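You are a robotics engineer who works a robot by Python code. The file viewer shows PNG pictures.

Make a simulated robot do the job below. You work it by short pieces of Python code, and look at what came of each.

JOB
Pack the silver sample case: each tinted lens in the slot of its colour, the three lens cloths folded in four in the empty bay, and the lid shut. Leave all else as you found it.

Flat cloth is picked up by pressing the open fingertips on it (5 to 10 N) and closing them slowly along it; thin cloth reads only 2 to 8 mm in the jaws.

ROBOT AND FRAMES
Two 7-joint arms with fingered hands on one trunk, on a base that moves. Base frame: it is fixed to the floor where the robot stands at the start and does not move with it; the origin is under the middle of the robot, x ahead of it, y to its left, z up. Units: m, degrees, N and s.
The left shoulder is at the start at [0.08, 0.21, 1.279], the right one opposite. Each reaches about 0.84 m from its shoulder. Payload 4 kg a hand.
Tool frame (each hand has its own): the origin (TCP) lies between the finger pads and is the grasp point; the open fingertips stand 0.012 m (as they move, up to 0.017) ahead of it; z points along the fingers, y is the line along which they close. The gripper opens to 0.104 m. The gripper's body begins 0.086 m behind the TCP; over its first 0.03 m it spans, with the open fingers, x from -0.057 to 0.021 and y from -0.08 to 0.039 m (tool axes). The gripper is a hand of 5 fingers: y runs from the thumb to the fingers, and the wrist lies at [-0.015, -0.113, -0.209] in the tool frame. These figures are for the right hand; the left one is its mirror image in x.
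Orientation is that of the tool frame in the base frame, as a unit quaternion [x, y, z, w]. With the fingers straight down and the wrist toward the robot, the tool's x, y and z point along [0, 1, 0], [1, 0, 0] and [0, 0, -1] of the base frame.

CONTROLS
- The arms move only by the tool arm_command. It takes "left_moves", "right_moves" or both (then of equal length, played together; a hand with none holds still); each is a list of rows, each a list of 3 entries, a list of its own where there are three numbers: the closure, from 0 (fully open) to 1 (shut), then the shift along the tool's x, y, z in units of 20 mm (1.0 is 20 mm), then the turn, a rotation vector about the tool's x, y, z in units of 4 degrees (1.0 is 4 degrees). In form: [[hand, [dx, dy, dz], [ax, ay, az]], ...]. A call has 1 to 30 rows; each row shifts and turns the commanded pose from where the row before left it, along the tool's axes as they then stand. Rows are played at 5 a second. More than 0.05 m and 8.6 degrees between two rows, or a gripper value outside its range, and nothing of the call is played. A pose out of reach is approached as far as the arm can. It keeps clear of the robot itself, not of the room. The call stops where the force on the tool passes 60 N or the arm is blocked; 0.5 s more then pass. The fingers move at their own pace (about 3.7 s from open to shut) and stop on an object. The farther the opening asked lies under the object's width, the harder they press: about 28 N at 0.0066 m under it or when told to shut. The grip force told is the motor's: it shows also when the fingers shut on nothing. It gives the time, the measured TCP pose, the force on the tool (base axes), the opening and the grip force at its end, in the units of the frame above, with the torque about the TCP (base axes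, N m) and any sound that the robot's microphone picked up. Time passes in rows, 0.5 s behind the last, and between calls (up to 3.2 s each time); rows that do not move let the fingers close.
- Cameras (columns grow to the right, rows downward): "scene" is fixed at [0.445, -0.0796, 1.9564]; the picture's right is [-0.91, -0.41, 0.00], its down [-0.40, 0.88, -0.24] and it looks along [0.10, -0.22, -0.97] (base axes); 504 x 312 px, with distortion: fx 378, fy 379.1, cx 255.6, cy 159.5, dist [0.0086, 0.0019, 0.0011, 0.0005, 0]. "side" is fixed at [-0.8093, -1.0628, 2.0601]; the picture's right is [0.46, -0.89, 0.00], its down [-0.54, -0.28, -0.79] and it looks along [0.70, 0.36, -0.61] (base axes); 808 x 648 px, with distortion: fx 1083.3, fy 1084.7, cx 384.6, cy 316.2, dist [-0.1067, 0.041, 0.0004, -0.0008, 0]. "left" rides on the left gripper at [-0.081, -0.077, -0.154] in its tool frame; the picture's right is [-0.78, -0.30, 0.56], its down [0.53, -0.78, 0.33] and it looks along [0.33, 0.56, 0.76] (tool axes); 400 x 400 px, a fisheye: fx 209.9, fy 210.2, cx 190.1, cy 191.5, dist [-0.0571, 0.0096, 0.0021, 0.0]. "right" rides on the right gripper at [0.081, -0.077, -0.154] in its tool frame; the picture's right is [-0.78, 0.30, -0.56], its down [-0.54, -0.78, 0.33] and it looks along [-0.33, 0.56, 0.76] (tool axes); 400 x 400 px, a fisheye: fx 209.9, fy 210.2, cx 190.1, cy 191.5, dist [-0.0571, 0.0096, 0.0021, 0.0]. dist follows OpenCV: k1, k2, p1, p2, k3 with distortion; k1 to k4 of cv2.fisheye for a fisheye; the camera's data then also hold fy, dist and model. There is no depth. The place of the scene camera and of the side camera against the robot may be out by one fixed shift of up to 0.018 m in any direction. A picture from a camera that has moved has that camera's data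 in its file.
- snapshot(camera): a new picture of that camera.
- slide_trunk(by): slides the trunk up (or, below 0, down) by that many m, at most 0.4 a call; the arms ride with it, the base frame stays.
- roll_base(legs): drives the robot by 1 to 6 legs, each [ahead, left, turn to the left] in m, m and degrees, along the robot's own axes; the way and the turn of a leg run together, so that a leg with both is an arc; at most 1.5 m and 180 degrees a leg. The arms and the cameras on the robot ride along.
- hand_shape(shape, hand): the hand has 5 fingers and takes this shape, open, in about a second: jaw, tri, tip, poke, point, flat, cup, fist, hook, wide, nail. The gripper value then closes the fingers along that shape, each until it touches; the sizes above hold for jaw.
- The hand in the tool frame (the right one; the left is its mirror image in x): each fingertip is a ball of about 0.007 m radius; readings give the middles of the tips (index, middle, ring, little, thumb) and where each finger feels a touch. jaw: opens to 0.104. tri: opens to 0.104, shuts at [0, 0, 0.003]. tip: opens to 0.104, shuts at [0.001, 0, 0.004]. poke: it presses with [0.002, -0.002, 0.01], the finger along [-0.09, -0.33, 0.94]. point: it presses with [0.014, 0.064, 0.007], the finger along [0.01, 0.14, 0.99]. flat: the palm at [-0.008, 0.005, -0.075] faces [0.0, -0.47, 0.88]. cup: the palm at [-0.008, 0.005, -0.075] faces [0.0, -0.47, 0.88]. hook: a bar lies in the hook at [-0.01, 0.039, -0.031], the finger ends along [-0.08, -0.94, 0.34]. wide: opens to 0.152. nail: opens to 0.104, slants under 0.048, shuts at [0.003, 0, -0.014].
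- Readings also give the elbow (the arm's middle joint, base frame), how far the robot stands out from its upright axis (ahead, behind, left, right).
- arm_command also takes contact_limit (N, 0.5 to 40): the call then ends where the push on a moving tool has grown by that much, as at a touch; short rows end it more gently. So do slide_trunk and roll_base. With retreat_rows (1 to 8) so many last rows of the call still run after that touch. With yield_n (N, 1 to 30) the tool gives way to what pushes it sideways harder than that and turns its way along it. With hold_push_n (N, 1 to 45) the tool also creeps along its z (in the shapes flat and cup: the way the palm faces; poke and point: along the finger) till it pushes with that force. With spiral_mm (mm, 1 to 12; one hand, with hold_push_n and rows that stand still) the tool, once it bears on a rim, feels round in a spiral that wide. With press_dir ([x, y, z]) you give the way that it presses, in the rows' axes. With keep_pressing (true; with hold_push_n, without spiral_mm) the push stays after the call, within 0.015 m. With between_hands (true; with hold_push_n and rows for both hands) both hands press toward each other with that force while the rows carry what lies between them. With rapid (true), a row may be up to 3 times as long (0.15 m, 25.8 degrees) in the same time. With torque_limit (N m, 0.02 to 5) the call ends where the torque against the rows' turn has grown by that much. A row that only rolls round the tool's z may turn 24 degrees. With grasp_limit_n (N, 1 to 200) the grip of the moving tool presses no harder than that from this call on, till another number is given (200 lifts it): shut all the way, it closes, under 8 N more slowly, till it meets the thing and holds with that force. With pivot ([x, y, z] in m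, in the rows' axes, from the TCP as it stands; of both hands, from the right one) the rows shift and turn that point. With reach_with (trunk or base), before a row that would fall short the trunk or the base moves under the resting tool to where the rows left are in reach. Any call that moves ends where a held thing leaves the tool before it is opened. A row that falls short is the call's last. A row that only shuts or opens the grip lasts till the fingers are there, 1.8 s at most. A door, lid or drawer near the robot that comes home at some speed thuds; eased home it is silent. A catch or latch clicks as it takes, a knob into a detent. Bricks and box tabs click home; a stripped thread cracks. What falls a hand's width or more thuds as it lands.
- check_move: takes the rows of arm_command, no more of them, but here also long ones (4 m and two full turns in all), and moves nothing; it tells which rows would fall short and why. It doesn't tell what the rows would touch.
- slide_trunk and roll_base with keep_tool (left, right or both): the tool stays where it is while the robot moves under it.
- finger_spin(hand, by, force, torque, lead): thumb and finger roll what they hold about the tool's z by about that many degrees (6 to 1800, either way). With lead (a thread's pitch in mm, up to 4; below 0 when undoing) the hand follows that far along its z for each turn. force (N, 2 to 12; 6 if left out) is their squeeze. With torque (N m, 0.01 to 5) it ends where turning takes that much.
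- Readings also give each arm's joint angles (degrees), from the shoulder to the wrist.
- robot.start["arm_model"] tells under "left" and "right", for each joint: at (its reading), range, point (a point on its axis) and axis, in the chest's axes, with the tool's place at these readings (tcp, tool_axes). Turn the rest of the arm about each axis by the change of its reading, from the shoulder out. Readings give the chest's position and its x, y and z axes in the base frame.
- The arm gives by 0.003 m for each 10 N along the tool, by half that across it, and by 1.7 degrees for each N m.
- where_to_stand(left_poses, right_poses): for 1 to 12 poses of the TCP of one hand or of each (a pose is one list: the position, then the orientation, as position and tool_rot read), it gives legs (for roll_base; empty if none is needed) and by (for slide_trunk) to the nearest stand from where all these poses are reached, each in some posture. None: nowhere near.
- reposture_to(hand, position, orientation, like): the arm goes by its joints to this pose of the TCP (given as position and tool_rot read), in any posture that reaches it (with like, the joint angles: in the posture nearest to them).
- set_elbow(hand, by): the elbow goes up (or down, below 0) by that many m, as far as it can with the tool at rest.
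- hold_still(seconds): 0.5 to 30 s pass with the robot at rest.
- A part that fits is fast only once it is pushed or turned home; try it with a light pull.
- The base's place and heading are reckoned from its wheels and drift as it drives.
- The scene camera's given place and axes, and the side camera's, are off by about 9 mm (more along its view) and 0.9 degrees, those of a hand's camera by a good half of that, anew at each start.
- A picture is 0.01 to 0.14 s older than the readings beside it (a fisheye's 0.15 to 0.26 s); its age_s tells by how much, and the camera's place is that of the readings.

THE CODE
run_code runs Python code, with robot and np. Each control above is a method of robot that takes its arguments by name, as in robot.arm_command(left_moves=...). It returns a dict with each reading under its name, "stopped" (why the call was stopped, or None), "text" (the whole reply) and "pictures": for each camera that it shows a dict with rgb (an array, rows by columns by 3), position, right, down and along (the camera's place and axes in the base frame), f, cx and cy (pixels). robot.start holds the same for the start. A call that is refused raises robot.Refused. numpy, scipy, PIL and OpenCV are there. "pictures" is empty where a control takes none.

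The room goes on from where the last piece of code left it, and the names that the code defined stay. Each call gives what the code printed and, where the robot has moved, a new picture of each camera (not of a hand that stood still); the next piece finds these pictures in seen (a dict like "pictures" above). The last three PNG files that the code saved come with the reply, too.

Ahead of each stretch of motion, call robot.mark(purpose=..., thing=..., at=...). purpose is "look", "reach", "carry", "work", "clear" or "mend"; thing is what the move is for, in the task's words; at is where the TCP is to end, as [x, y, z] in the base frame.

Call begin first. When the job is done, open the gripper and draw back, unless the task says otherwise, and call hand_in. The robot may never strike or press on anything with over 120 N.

Request:
begin()

```text
The code runs in /workdir/runs/start0.
clock: 0.0
left_position: [0.4864, -0.0092, 1.0378]
left_tool_rot: [0.707, 0.707, 0.0, -0.001]
left_force: [0.0, 0.0, 0.0]
left_wrist_torque: [0.0, 0.0, 0.0]
left_width: 0.1037
left_finger_force: 0.1
left_shape: jaw
left_fingertips: [[-0.0059, 0.0579, 0.0024], [0.0108, 0.0589, 0.0042], [0.0277, 0.06, -0.0004], [0.0431, 0.0571, -0.0191], [0.0005, -0.0592, 0.0019]]
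left_joint angles: [-27.4, 35.6, -9.8, 99.7, -16.0, -103.8, 28.8]
left_elbow: [0.222, 0.14, 1.023]
right_position: [0.3326, -0.3756, 1.0243]
right_tool_rot: [0.707, 0.707, 0.0, -0.001]
right_force: [0.0, 0.0, 0.0]
right_wrist_torque: [0.0, 0.0, 0.0]
right_width: 0.1037
right_finger_force: 0.1
right_shape: jaw
right_fingertips: [[0.0054, 0.0583, 0.003], [-0.0111, 0.0597, 0.0041], [-0.0289, 0.0592, -0.0001], [-0.0426, 0.0564, -0.0189], [-0.0002, -0.0589, 0.0021]]
right_joint angles: [92.3, 20.5, -44.4, 127.3, 42.0, -106.6, -20.9]
right_elbow: [0.062, -0.301, 0.993]
trunk travel left (down, up): [-0.654, 0.186]
robot x, y, heading: [-0.0016, 0.0021, 0.1]
stands out: [0.56, 0.27, 0.3, 0.44]
chest position: [0.0023, -0.0014, 1.2786]
chest axes: [[1.0, 0.0, -0.0018], [0.0, 1.0, 0.0011], [0.0018, -0.0011, 1.0]]
at 0 s; pictures: scene, right, left, side
```

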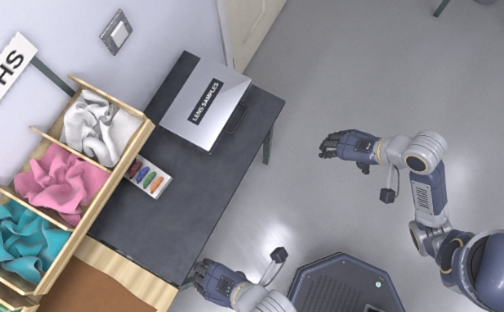

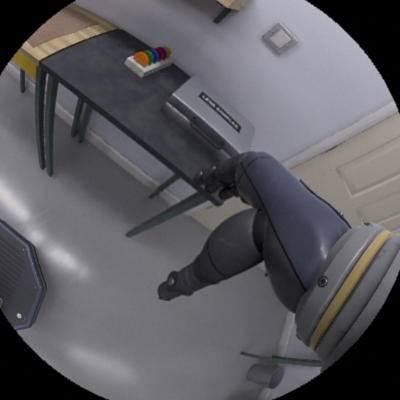

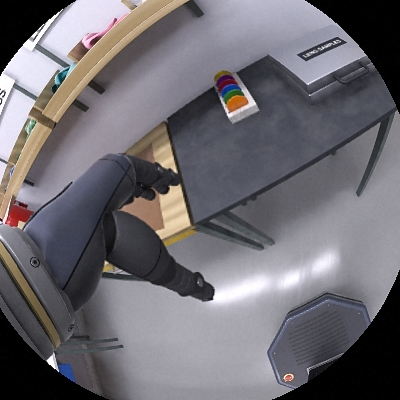

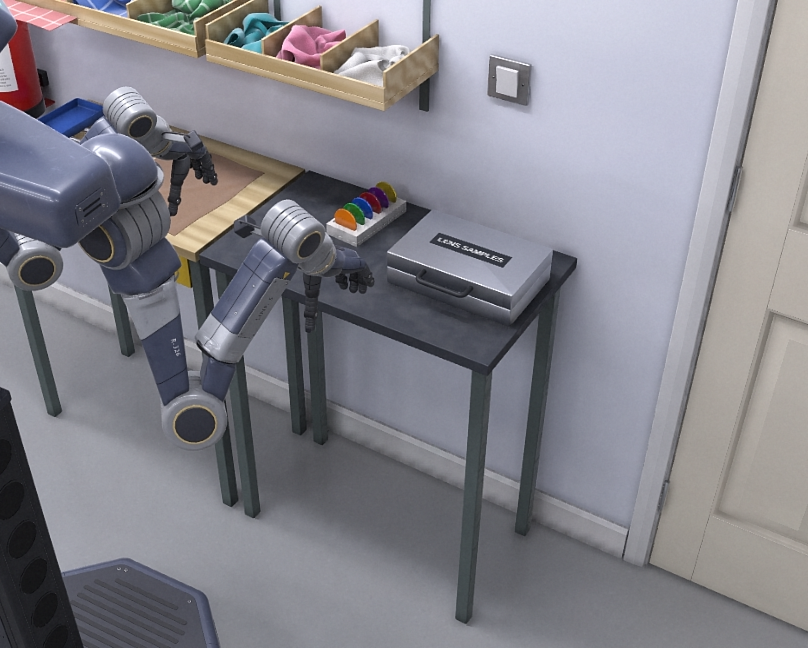

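```python
import numpy as np, cv2, json
from PIL import Image
S=robot.start
print(S.keys())
for k,v in S['pictures'].items():
    print(k,{a:(b if a!='rgb' else b.shape) for a,b in v.items()})
print(S['arm_model'])
def up(img,name,box=None,s=3):
    im=Image.fromarray(img)
    if box: im=im.crop(box)
    im=im.resize((int(im.width*s),int(im.height*s)),Image.LANCZOS); im.save(name)
up(S['pictures']['scene']['rgb'],'a.png',s=3)
up(S['pictures']['side']['rgb'],'b.png',box=(0,0,600,400),s=2.6)
up(S['pictures']['left']['rgb'],'c.png',s=3)
```

```text
dict_keys(['stopped', 'text', 'clock', 'left_position', 'left_tool_rot', 'left_force', 'left_wrist_torque', 'left_width', 'left_finger_force', 'left_shape', 'left_fingertips', 'left_joint angles', 'left_elbow', 'right_position', 'right_tool_rot', 'right_force', 'right_wrist_torque', 'right_width', 'right_finger_force', 'right_shape', 'right_fingertips', 'right_joint angles', 'right_elbow', 'trunk travel left (down, up)', 'robot x, y, heading', 'stands out', 'chest position', 'chest axes', 'pictures', 'arm_model'])
scene {'position': array([ 0.445 , -0.0796,  1.9564]), 'right': array([-0.9119, -0.4104,  0.    ]), 'down': array([-0.3981,  0.8848, -0.2422]), 'along': array([ 0.0994, -0.2209, -0.9702]), 'f': 378.0, 'cx': 255.6, 'cy': 159.5, 'fy': 379.1, 'dist': array([0.0086, 0.0019, 0.0011, 0.0005, 0.    ]), 'model': 'radial', 'age_s': 0.021, 'rgb': (312, 504, 3)}
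right {'position': array([ 0.2565, -0.2939,  1.1783]), 'right': array([ 0.2963, -0.7778,  0.5543]), 'down': array([-0.7782, -0.5332, -0.332 ]), 'along': array([ 0.5537, -0.333 , -0.7632]), 'f': 209.9, 'cx': 190.1, 'cy': 191.5, 'fy': 210.2, 'dist': array([-0.0571,  0.0096,  0.0021,  0.    ]), 'model': 'fisheye', 'age_s': 0.207, 'rgb': (400, 400, 3)}
left {'position': array([ 0.4102, -0.091 ,  1.192 ]), 'right': array([-0.2986, -0.7743, -0.5579]), 'down': array([-0.7773,  0.5365, -0.3287]), 'along': array([ 0.5538,  0.3355, -0.762 ]), 'f': 209.9, 'cx': 190.1, 'cy': 191.5, 'fy': 210.2, 'dist': array([-0.0571,  0.0096,  0.0021,  0.    ]), 'model': 'fisheye', 'age_s': 0.202, 'rgb': (400, 400, 3)}
side {'position': array([-0.8093, -1.0628,  2.0601]), 'right': array([ 0.4582, -0.8889,  0.    ]), 'down': array([-0.5426, -0.2797, -0.7921]), 'along': array([ 0.704 ,  0.3629, -0.6105]), 'f': 1083.3, 'cx': 384.6, 'cy': 316.2, 'fy': 1084.7, 'dist': array([-0.1067,  0.041 ,  0.0004, -0.0008,  0.    ]), 'model': 'radial', 'age_s': 0.042, 'rgb': (648, 808, 3)}
{'left': {'at': [-27.4, 35.6, -9.83, 99.68, -16.02, -103.78, 28.79], 'range': [[-107.0, 107.0], [-66.0, 124.0], [-147.0, 147.0], [2.0, 147.0], [-164.0, 164.0], [-115.0, 115.0], [-172.0, 172.0]], 'point': [[0.0775, 0.2114, 0.07], [0.0777, 0.2114, 0.0], [0.1243, 0.1872, -0.0731], [0.2205, 0.1412, -0.2551], [0.2596, 0.1034, -0.1734], [0.3688, 0.0081, -0.0299], [0.411, 0.0081, -0.0857]], 'axis': [[-0.0018, 0.0011, 1.0], [-0.4601, -0.8878, 0.0001], [-0.5183, 0.2687, 0.8119], [-0.5765, -0.811, -0.0996], [-0.5355, 0.4671, -0.7036], [-0.3838, -0.8767, -0.2899], [-0.6031, 0.0002, 0.7977]], 'slides': [False, False, False, False, False, False, False], 'tcp': [0.4826, -0.007, -0.2389], 'tool_axes': [[-0.0005, 1.0, -0.0006], [1.0, 0.0005, 0.0016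], [0.0016, -0.0006, -1.0]]}, 'right': {'at': [92.29, 20.47, -44.37, 127.35, 42.01, -106.61, -20.93], 'range': [[-107.0, 107.0], [-66.0, 124.0], [-147.0, 147.0], [2.0, 147.0], [-164.0, 164.0], [-115.0, 115.0], [-172.0, 172.0]], 'point': [[0.0775, -0.2086, 0.0705], [0.0777, -0.2086, 0.0005], [0.0765, -0.2402, -0.0838], [0.0605, -0.2998, -0.2855], [0.1045, -0.3186, -0.1999], [0.215, -0.3882, -0.0432], [0.2572, -0.3883, -0.099]], 'axis': [[0.0018, -0.0011, -1.0], [-0.9992, 0.04, -0.0019], [-0.0123, -0.3504, -0.9365], [-0.741, -0.6257, 0.2438], [0.5412, -0.3415, 0.7684], [-0.2846, -0.9343, -0.2148], [0.6036, -0.0006, -0.7973]], 'slides': [False, False, False, False, False, False, False], 'tcp': [0.3289, -0.3734, -0.2522], 'tool_axes': [[-0.0002, 1.0, -0.0009], [1.0, 0.0002, 0.0022], [0.0022, -0.0009, -1.0]]}}
at 0 s; pictures: a.png, b.png, c.png
```

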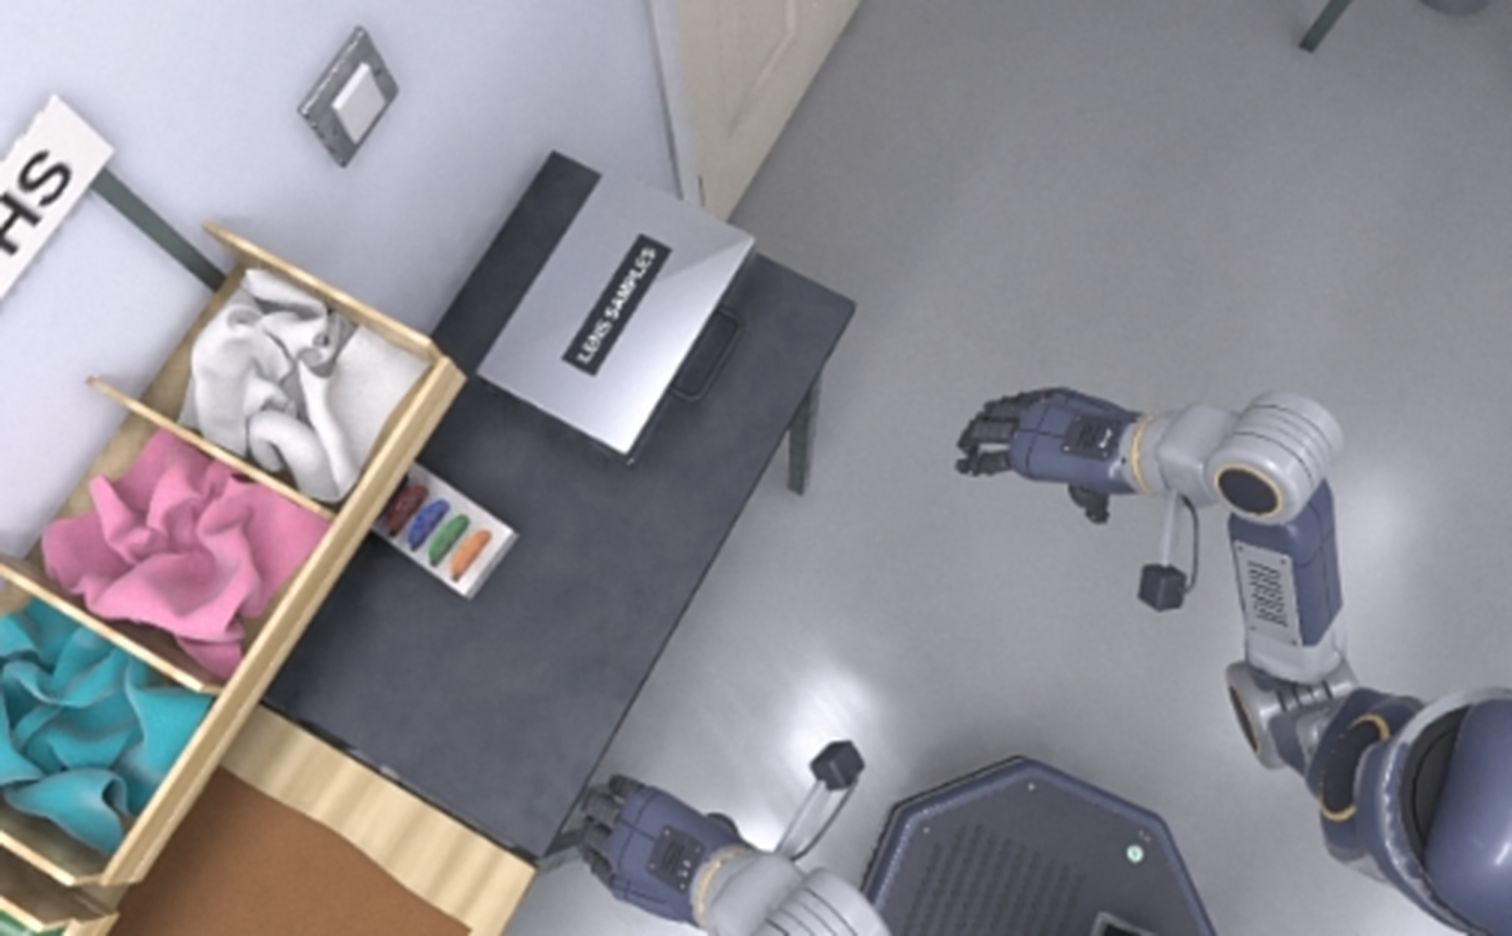

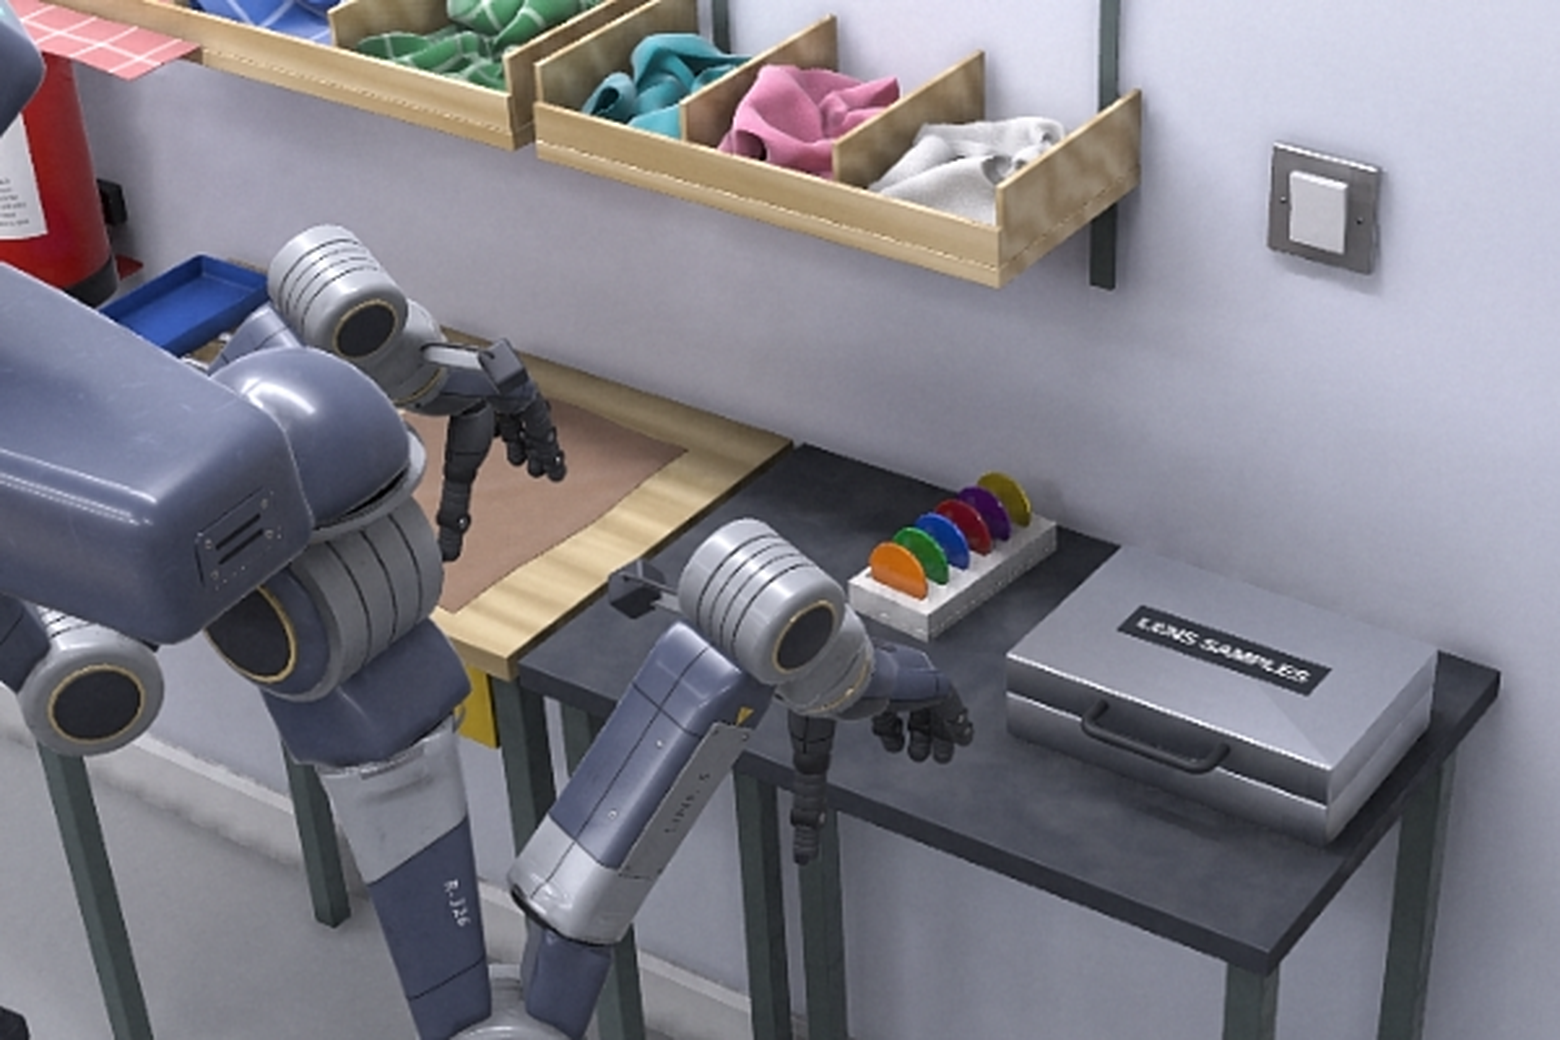

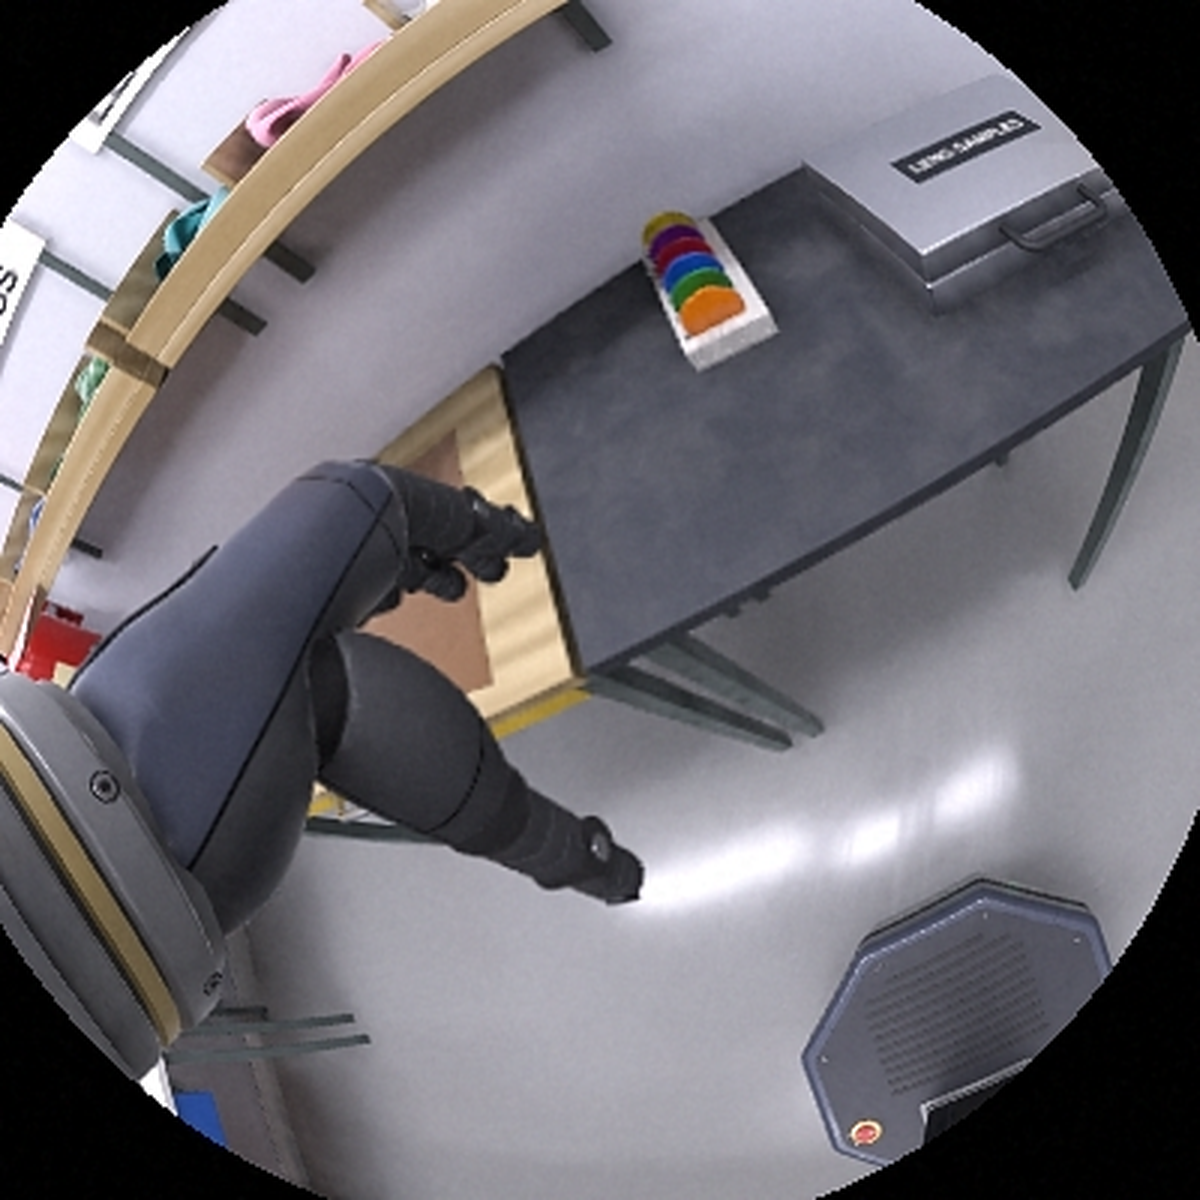

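```python
from scipy.spatial.transform import Rotation as Rot
def KD(c):
    return np.array([[c['f'],0,c['cx']],[0,c.get('fy',c['f']),c['cy']],[0,0,1.]]),np.array(c['dist'],float)
def camR(c):
    R=np.array([c['right'],c['down'],c['along']],float).T
    u,_,vt=np.linalg.svd(R); return u@vt
def ray(c,u,v):
    K,D=KD(c); p=np.array([[[u,v]]],float)
    if c['model']=='fisheye':
        xd=(u-K[0,2])/K[0,0]; yd=(v-K[1,2])/K[1,1]; td=np.hypot(xd,yd); t=td
        for _ in range(30):
            f=t*(1+D[0]*t**2+D[1]*t**4+D[2]*t**6+D[3]*t**8)-td
            t-=f/(1+3*D[0]*t**2+5*D[1]*t**4+7*D[2]*t**6+9*D[3]*t**8)
        d=np.array([np.sin(t)*xd/max(td,1e-9),np.sin(t)*yd/max(td,1e-9),np.cos(t)])
    else:
        x=cv2.undistortPoints(p,K,D)[0,0]; d=np.array([x[0],x[1],1.])
    d=camR(c)@d
    return np.array(c['position'],float),d/np.linalg.norm(d)
def proj(c,P):
    P=np.atleast_2d(np.array(P,float)); K,D=KD(c)
    Q=(P-c['position'])@camR(c)
    if c['model']=='fisheye':
        r=np.hypot(Q[:,0],Q[:,1]); t=np.arctan2(r,Q[:,2])
        td=t*(1+D[0]*t**2+D[1]*t**4+D[2]*t**6+D[3]*t**8)
        return np.stack([K[0,0]*td*Q[:,0]/np.maximum(r,1e-9)+K[0,2],K[1,1]*td*Q[:,1]/np.maximum(r,1e-9)+K[1,2]],1)
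    return cv2.projectPoints(Q.reshape(-1,1,3),np.zeros(3),np.zeros(3),K,D)[0].reshape(-1,2)
def onz(c,u,v,z):
    o,d=ray(c,u,v); return o+d*(z-o[2])/d[2]
def tri(*obs):
    A=np.zeros((3,3));b=np.zeros(3);rs=[ray(*o) for o in obs]
    for o,d in rs:
        M=np.eye(3)-np.outer(d,d);A+=M;b+=M@o
    p=np.linalg.solve(A,b)
    return p,[float(np.linalg.norm((np.eye(3)-np.outer(d,d))@(p-o))) for o,d in rs]
np.set_printoptions(precision=4,suppress=True)
P0=S['pictures']; sc,sd,lf,rt=P0['scene'],P0['side'],P0['left'],P0['right']
def U(x,y,s,ox=0,oy=0): return ((x+.5)/s-.5+ox,(y+.5)/s-.5+oy)
pts={'table FR':((855,303),(1270,955)),'table BR':((555,152),(1500,670)),'table FL':((537,862),(520,660)),
'case FL top':((627,452),(1007,654)),'case FR top':((754,240),(1330,768)),'case BL top':((478,373),(1120,546)),'case BR':((602,170),(1438,650)),
'shelf FR top':((445,356),(998,228)),'shelf BR top':((206,224),(1140,90)),'rack FR':((518,535),(930,612)),'rack FL':((470,598),(850,582)),
'switch':((358,100),(1318,210))}
for k,(a,b) in pts.items():
    print(k,*tri((sc,*U(*a,3)),(sd,*U(*b,2.6))))
up(rt['rgb'],'a.png',s=3)
up(sd['rgb'],'b.png',box=(300,150,600,350),s=5)
up(sc['rgb'],'c.png',box=(100,40,300,220),s=6)
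```

```text
table FR [ 0.5588 -0.5561  0.8286] [0.0058260708025591555, 0.0058260708025596715]
table BR [ 0.9316 -0.5843  0.8386] [0.010938138668060884, 0.01093813866806073]
table FL [0.6072 0.0868 0.8414] [0.003228422798890744, 0.0032284227988906644]
case FL top [ 0.6887 -0.2905  0.913 ] [0.004867212634039108, 0.004867212634039201]
case FR top [ 0.6723 -0.5462  0.9059] [0.007748196014230004, 0.007748196014230135]
case BL top [ 0.855  -0.3022  0.9152] [0.0050035351914496234, 0.005003535191449553]
case BR [ 0.8515 -0.5585  0.898 ] [0.009743596399949282, 0.009743596399949438]
shelf FR top [ 0.769  -0.2427  1.2037] [0.0043803389071408036, 0.004380338907140823]
shelf BR top [ 0.9586 -0.2576  1.2332] [0.00898195121004657, 0.008981951210046659]
rack FR [ 0.7608 -0.183   0.8734] [0.009017687971366036, 0.00901768797136604]
rack FL [ 0.7734 -0.1079  0.8723] [0.0068002500097772344, 0.00680025000977716]
switch [ 0.9438 -0.4085  1.1774] [0.007823197577657504, 0.007823197577657386]
at 0 s; pictures: a.png, b.png, c.png
```

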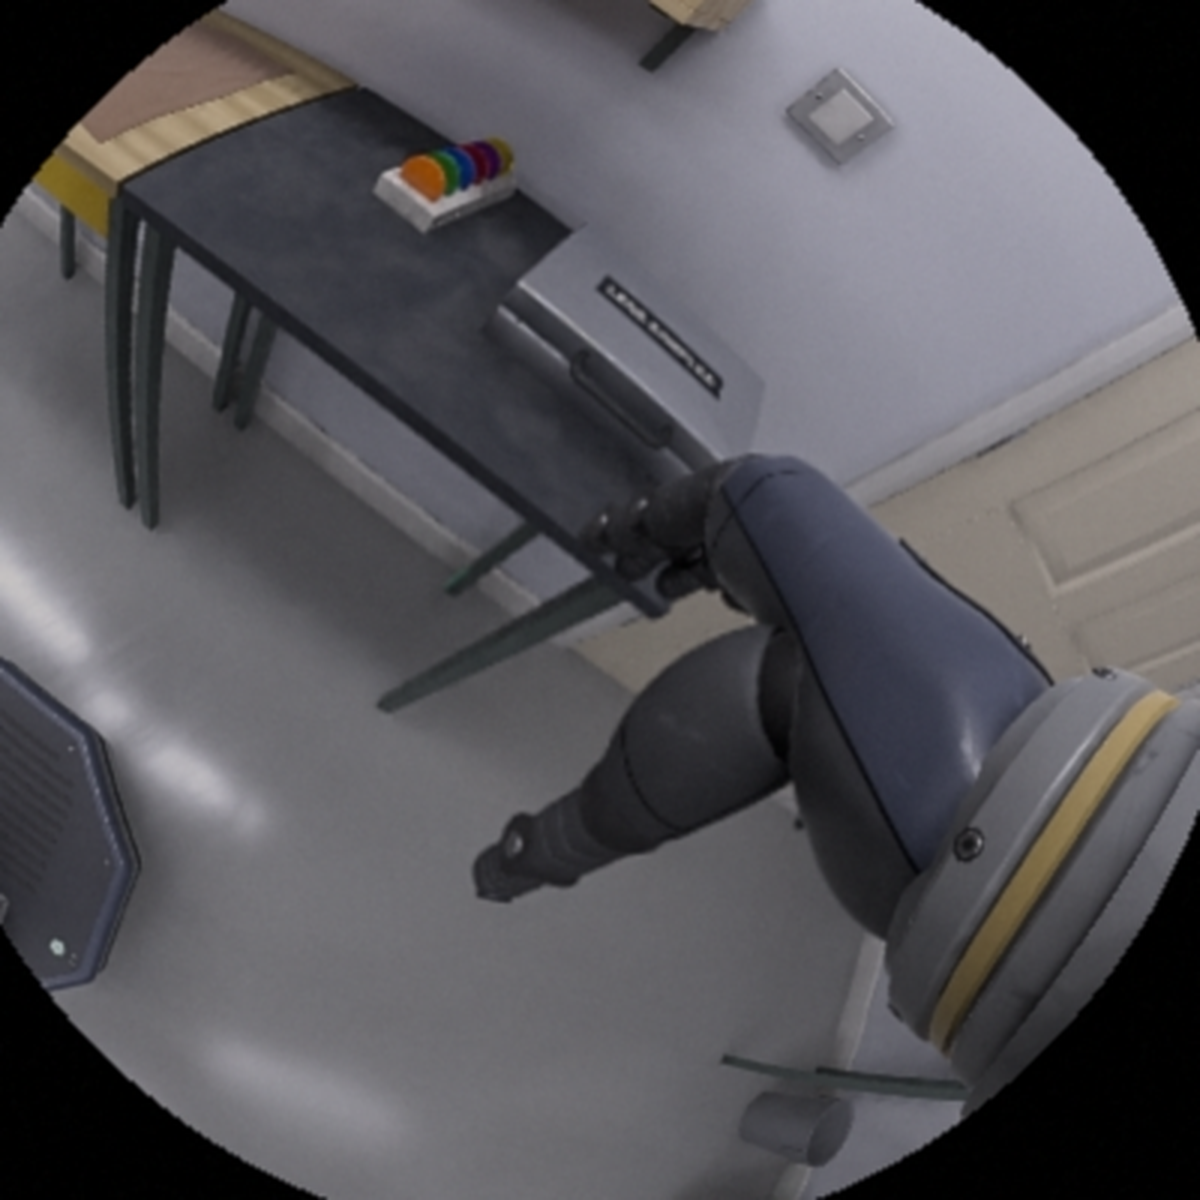

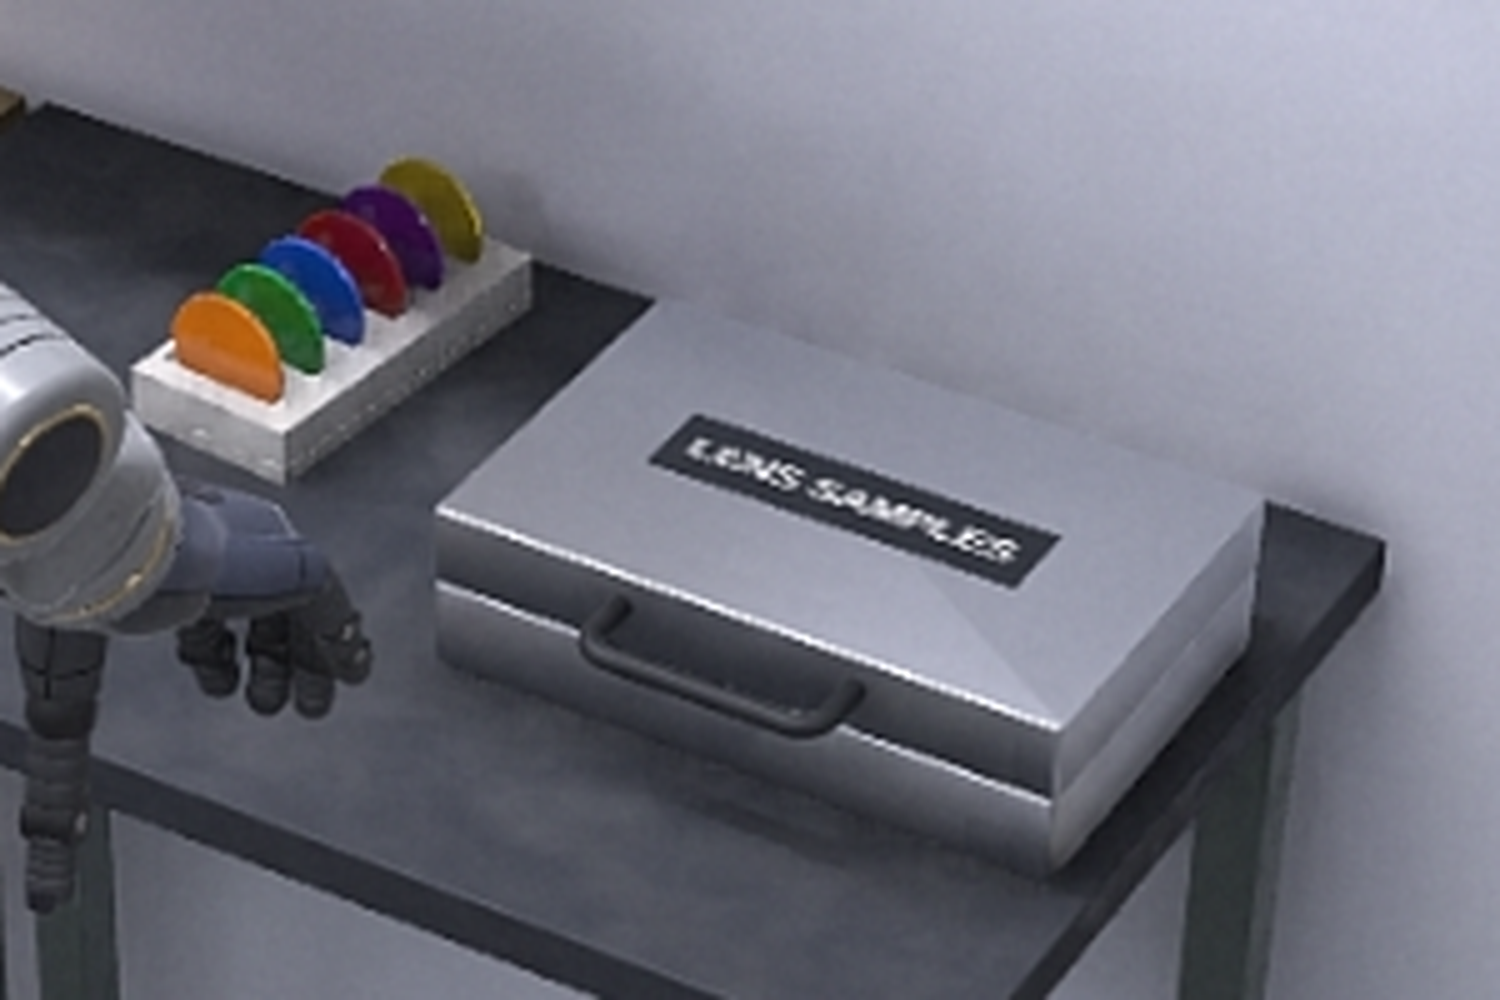

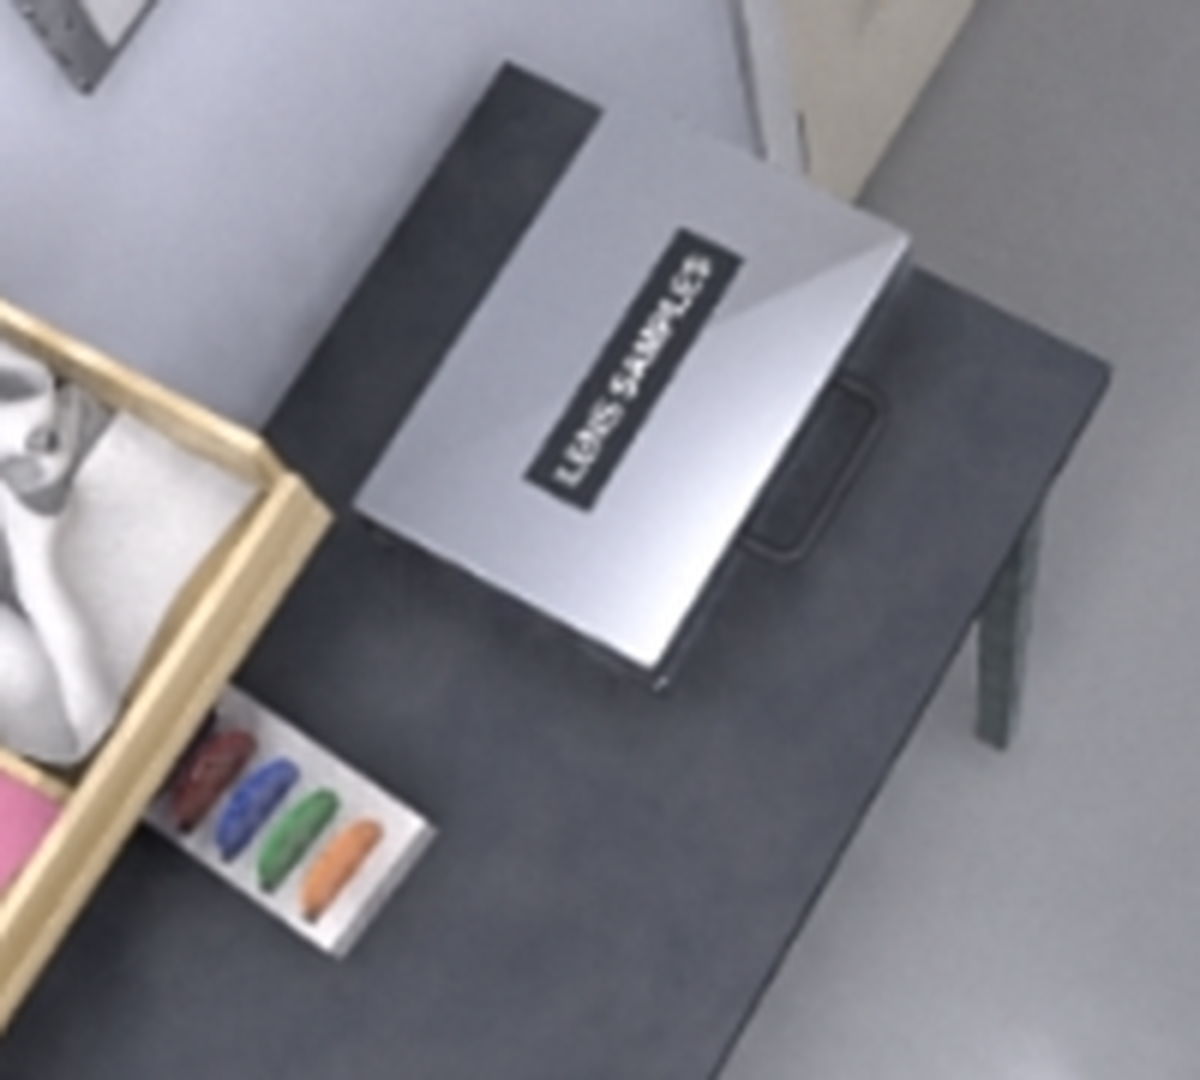

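```python
import time
def rectify(c,center,fov=50,n=700,upv=(0,0,1)):
    a=np.array(center,float)-c['position'];a/=np.linalg.norm(a)
    r=np.cross(a,upv);r/=np.linalg.norm(r);d=np.cross(a,r)
    f=n/2/np.tan(np.radians(fov/2))
    u,v=np.meshgrid(np.arange(n)-n/2,np.arange(n)-n/2)
    P=c['position']+(a*f+u[...,None]*r+v[...,None]*d).reshape(-1,3)
    q=proj(c,P).reshape(n,n,2).astype(np.float32)
    return cv2.remap(c['rgb'],q[...,0],q[...,1],cv2.INTER_CUBIC)
Image.fromarray(rectify(lf,[0.95,0.2,1.35],70,1000)).save('a.png')
up(sc['rgb'],'b.png',box=(0,10,170,312),s=5)
up(sd['rgb'],'c.png',box=(0,0,450,130),s=4)
```

```text
at 0 s; pictures: a.png, b.png, c.png
```

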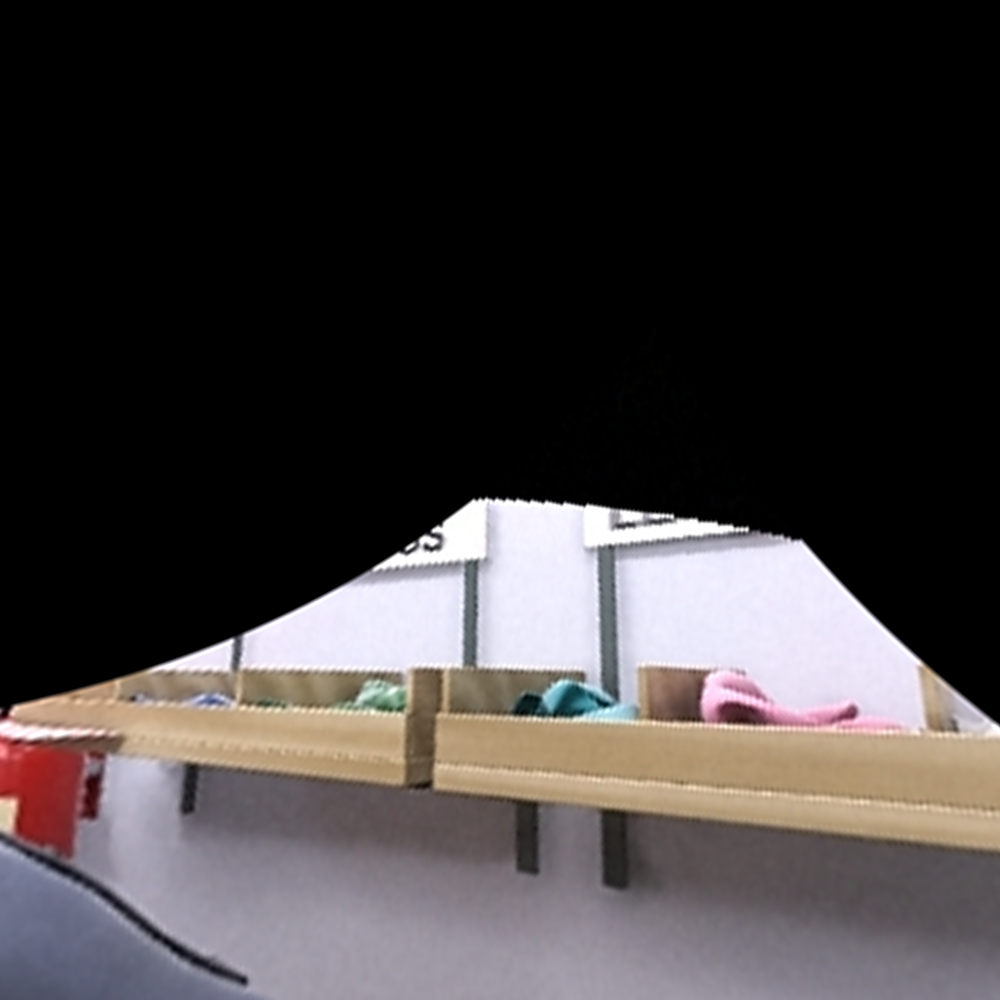

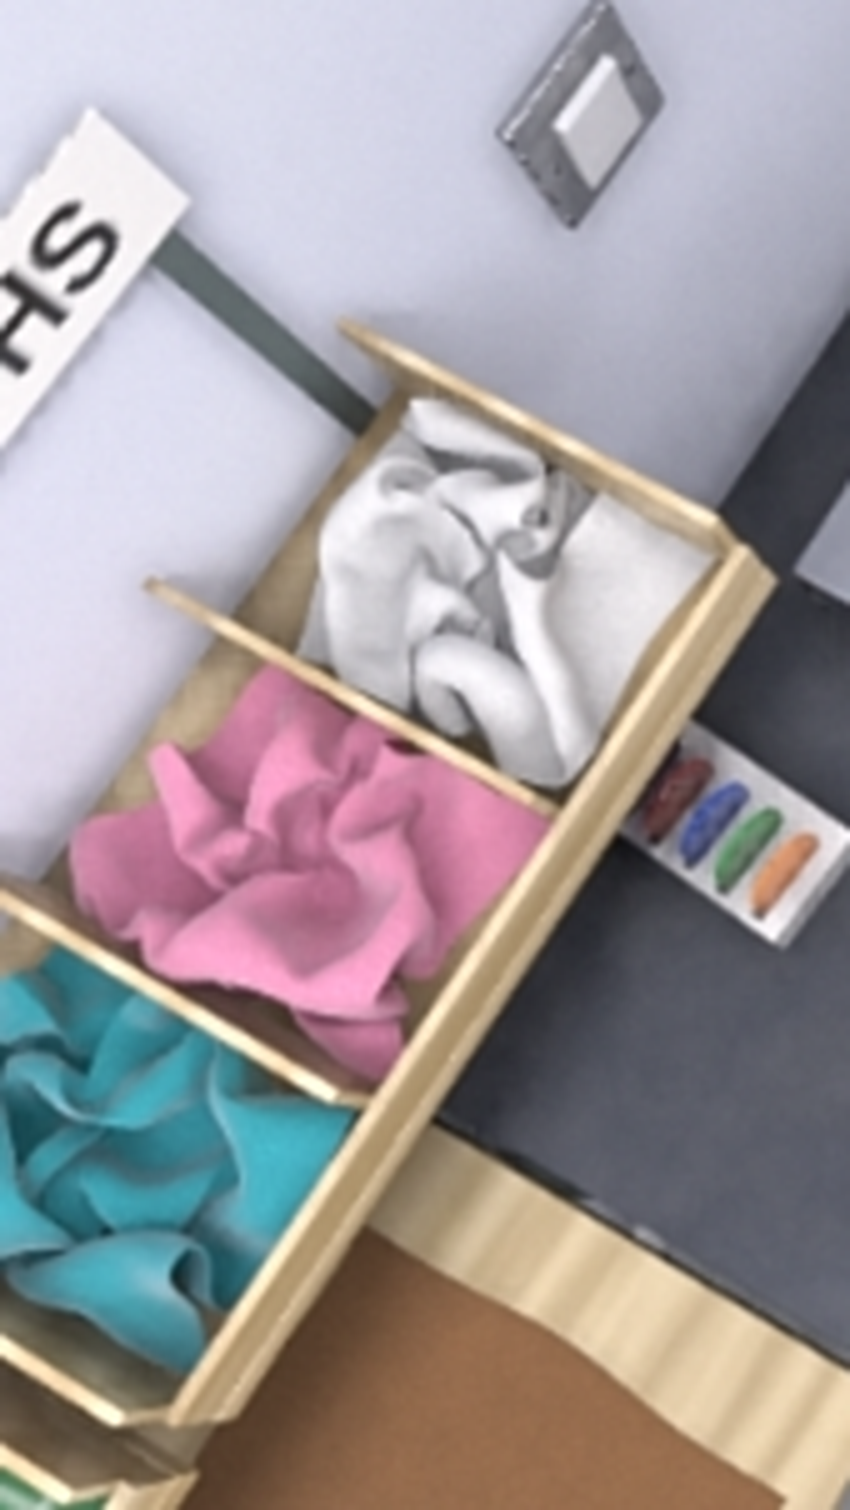

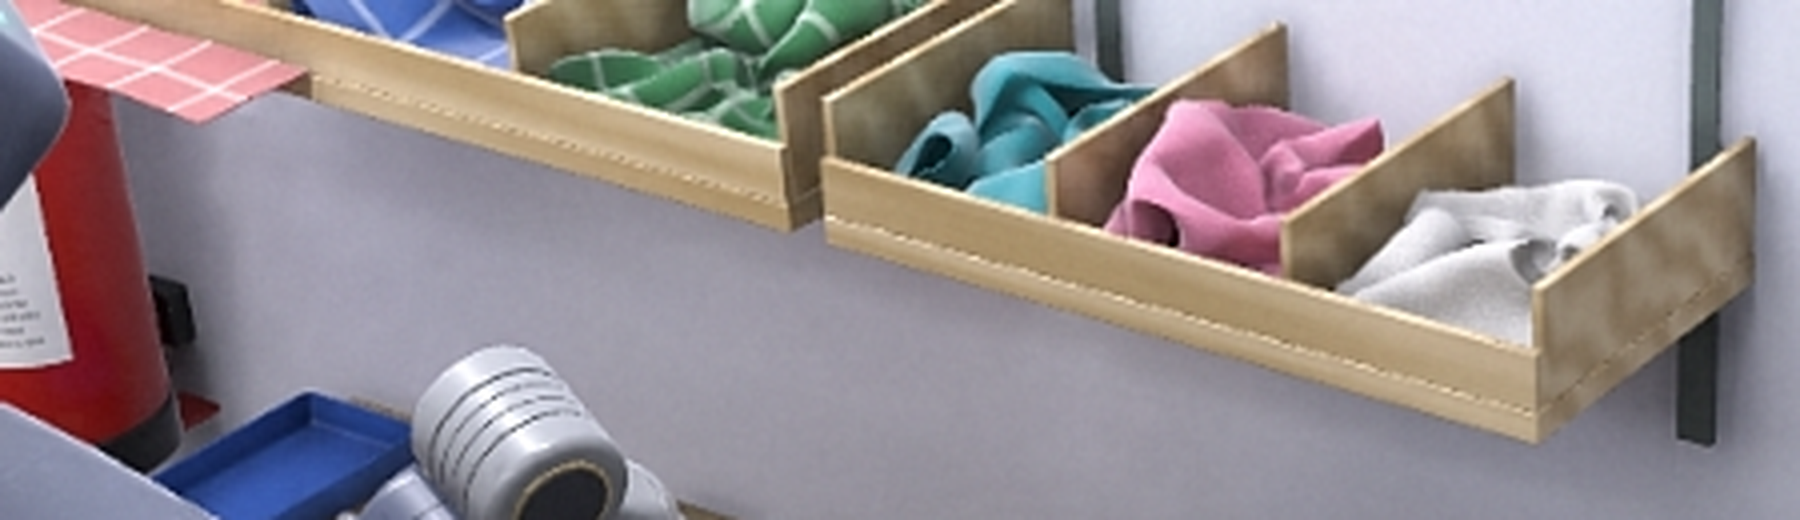

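```python
from PIL import ImageDraw
def pose(r,h): return np.array(r[h+'_position'],float),Rot.from_quat(r[h+'_tool_rot']).as_matrix()
def tips(r,h):
    p,R=pose(r,h); return p+np.array(r[h+'_fingertips'])@R.T
def view(c,name,box=None,s=3,pts=None,lines=None,grid=0,gain=1.0,gamma=1.0):
    a=c['rgb']
    if gain!=1 or gamma!=1: a=(255*np.clip((a/255.*gain),0,1)**gamma).astype(np.uint8)
    im=Image.fromarray(a)
    if box is None: box=(0,0,im.width,im.height)
    box=tuple(int(b) for b in box)
    im=im.crop(box); im=im.resize((int(im.width*s),int(im.height*s)),Image.BICUBIC)
    d=ImageDraw.Draw(im)
    T=lambda q:((q[0]-box[0]+.5)*s-.5,(q[1]-box[1]+.5)*s-.5)
    if grid:
        for u in range((box[0]//grid+1)*grid,box[2],grid):
            x=T((u,0))[0]; d.line([(x,0),(x,8)],fill=(255,255,0)); d.text((x+2,8),str(u),fill=(255,255,0))
            for v in range((box[1]//grid+1)*grid,box[3],grid):
                y=T((0,v))[1]; d.ellipse([x-1,y-1,x+1,y+1],fill=(255,255,0))
        for v in range((box[1]//grid+1)*grid,box[3],grid):
            y=T((0,v))[1]; d.line([(0,y),(8,y)],fill=(255,255,0)); d.text((10,y-5),str(v),fill=(255,255,0))
    if pts is not None:
        for q in proj(c,pts):
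            x,y=T(q); d.ellipse([x-3,y-3,x+3,y+3],outline=(255,0,0))
    if lines is not None:
        for L in lines:
            L=np.array(L,float); LL=np.concatenate([np.linspace(L[i],L[i+1],8) for i in range(len(L)-1)])
            d.line([T(q) for q in proj(c,LL)],fill=(0,255,0))
    if name: im.save(name)
    return im
def sheet(ims,name,cols=None):
    cols=cols or len(ims); rows=-(-len(ims)//cols)
    w=max(i.width for i in ims);h=max(i.height for i in ims)
    o=Image.new('RGB',(w*cols,h*rows))
    for k,i in enumerate(ims): o.paste(i,((k%cols)*w,(k//cols)*h))
    o.save(name)
TT=np.vstack([tips(S,'left'),tips(S,'right')])
sheet([view(sc,None,(310,115,390,185),8,TT,gamma=.7),view(sc,None,(185,245,265,312),8,TT,gamma=.7),view(sd,None,(160,130,240,220),7,TT,gamma=.7),view(sd,None,(295,250,385,340),7,TT,gamma=.7)],'a.png',2)
sheet([view(lf,None,(110,140,240,320),5,TT,gamma=.6),view(rt,None,(140,140,270,320),5,TT,gamma=.6)],'b.png')
```

```text
at 0 s; pictures: a.png, b.png
```

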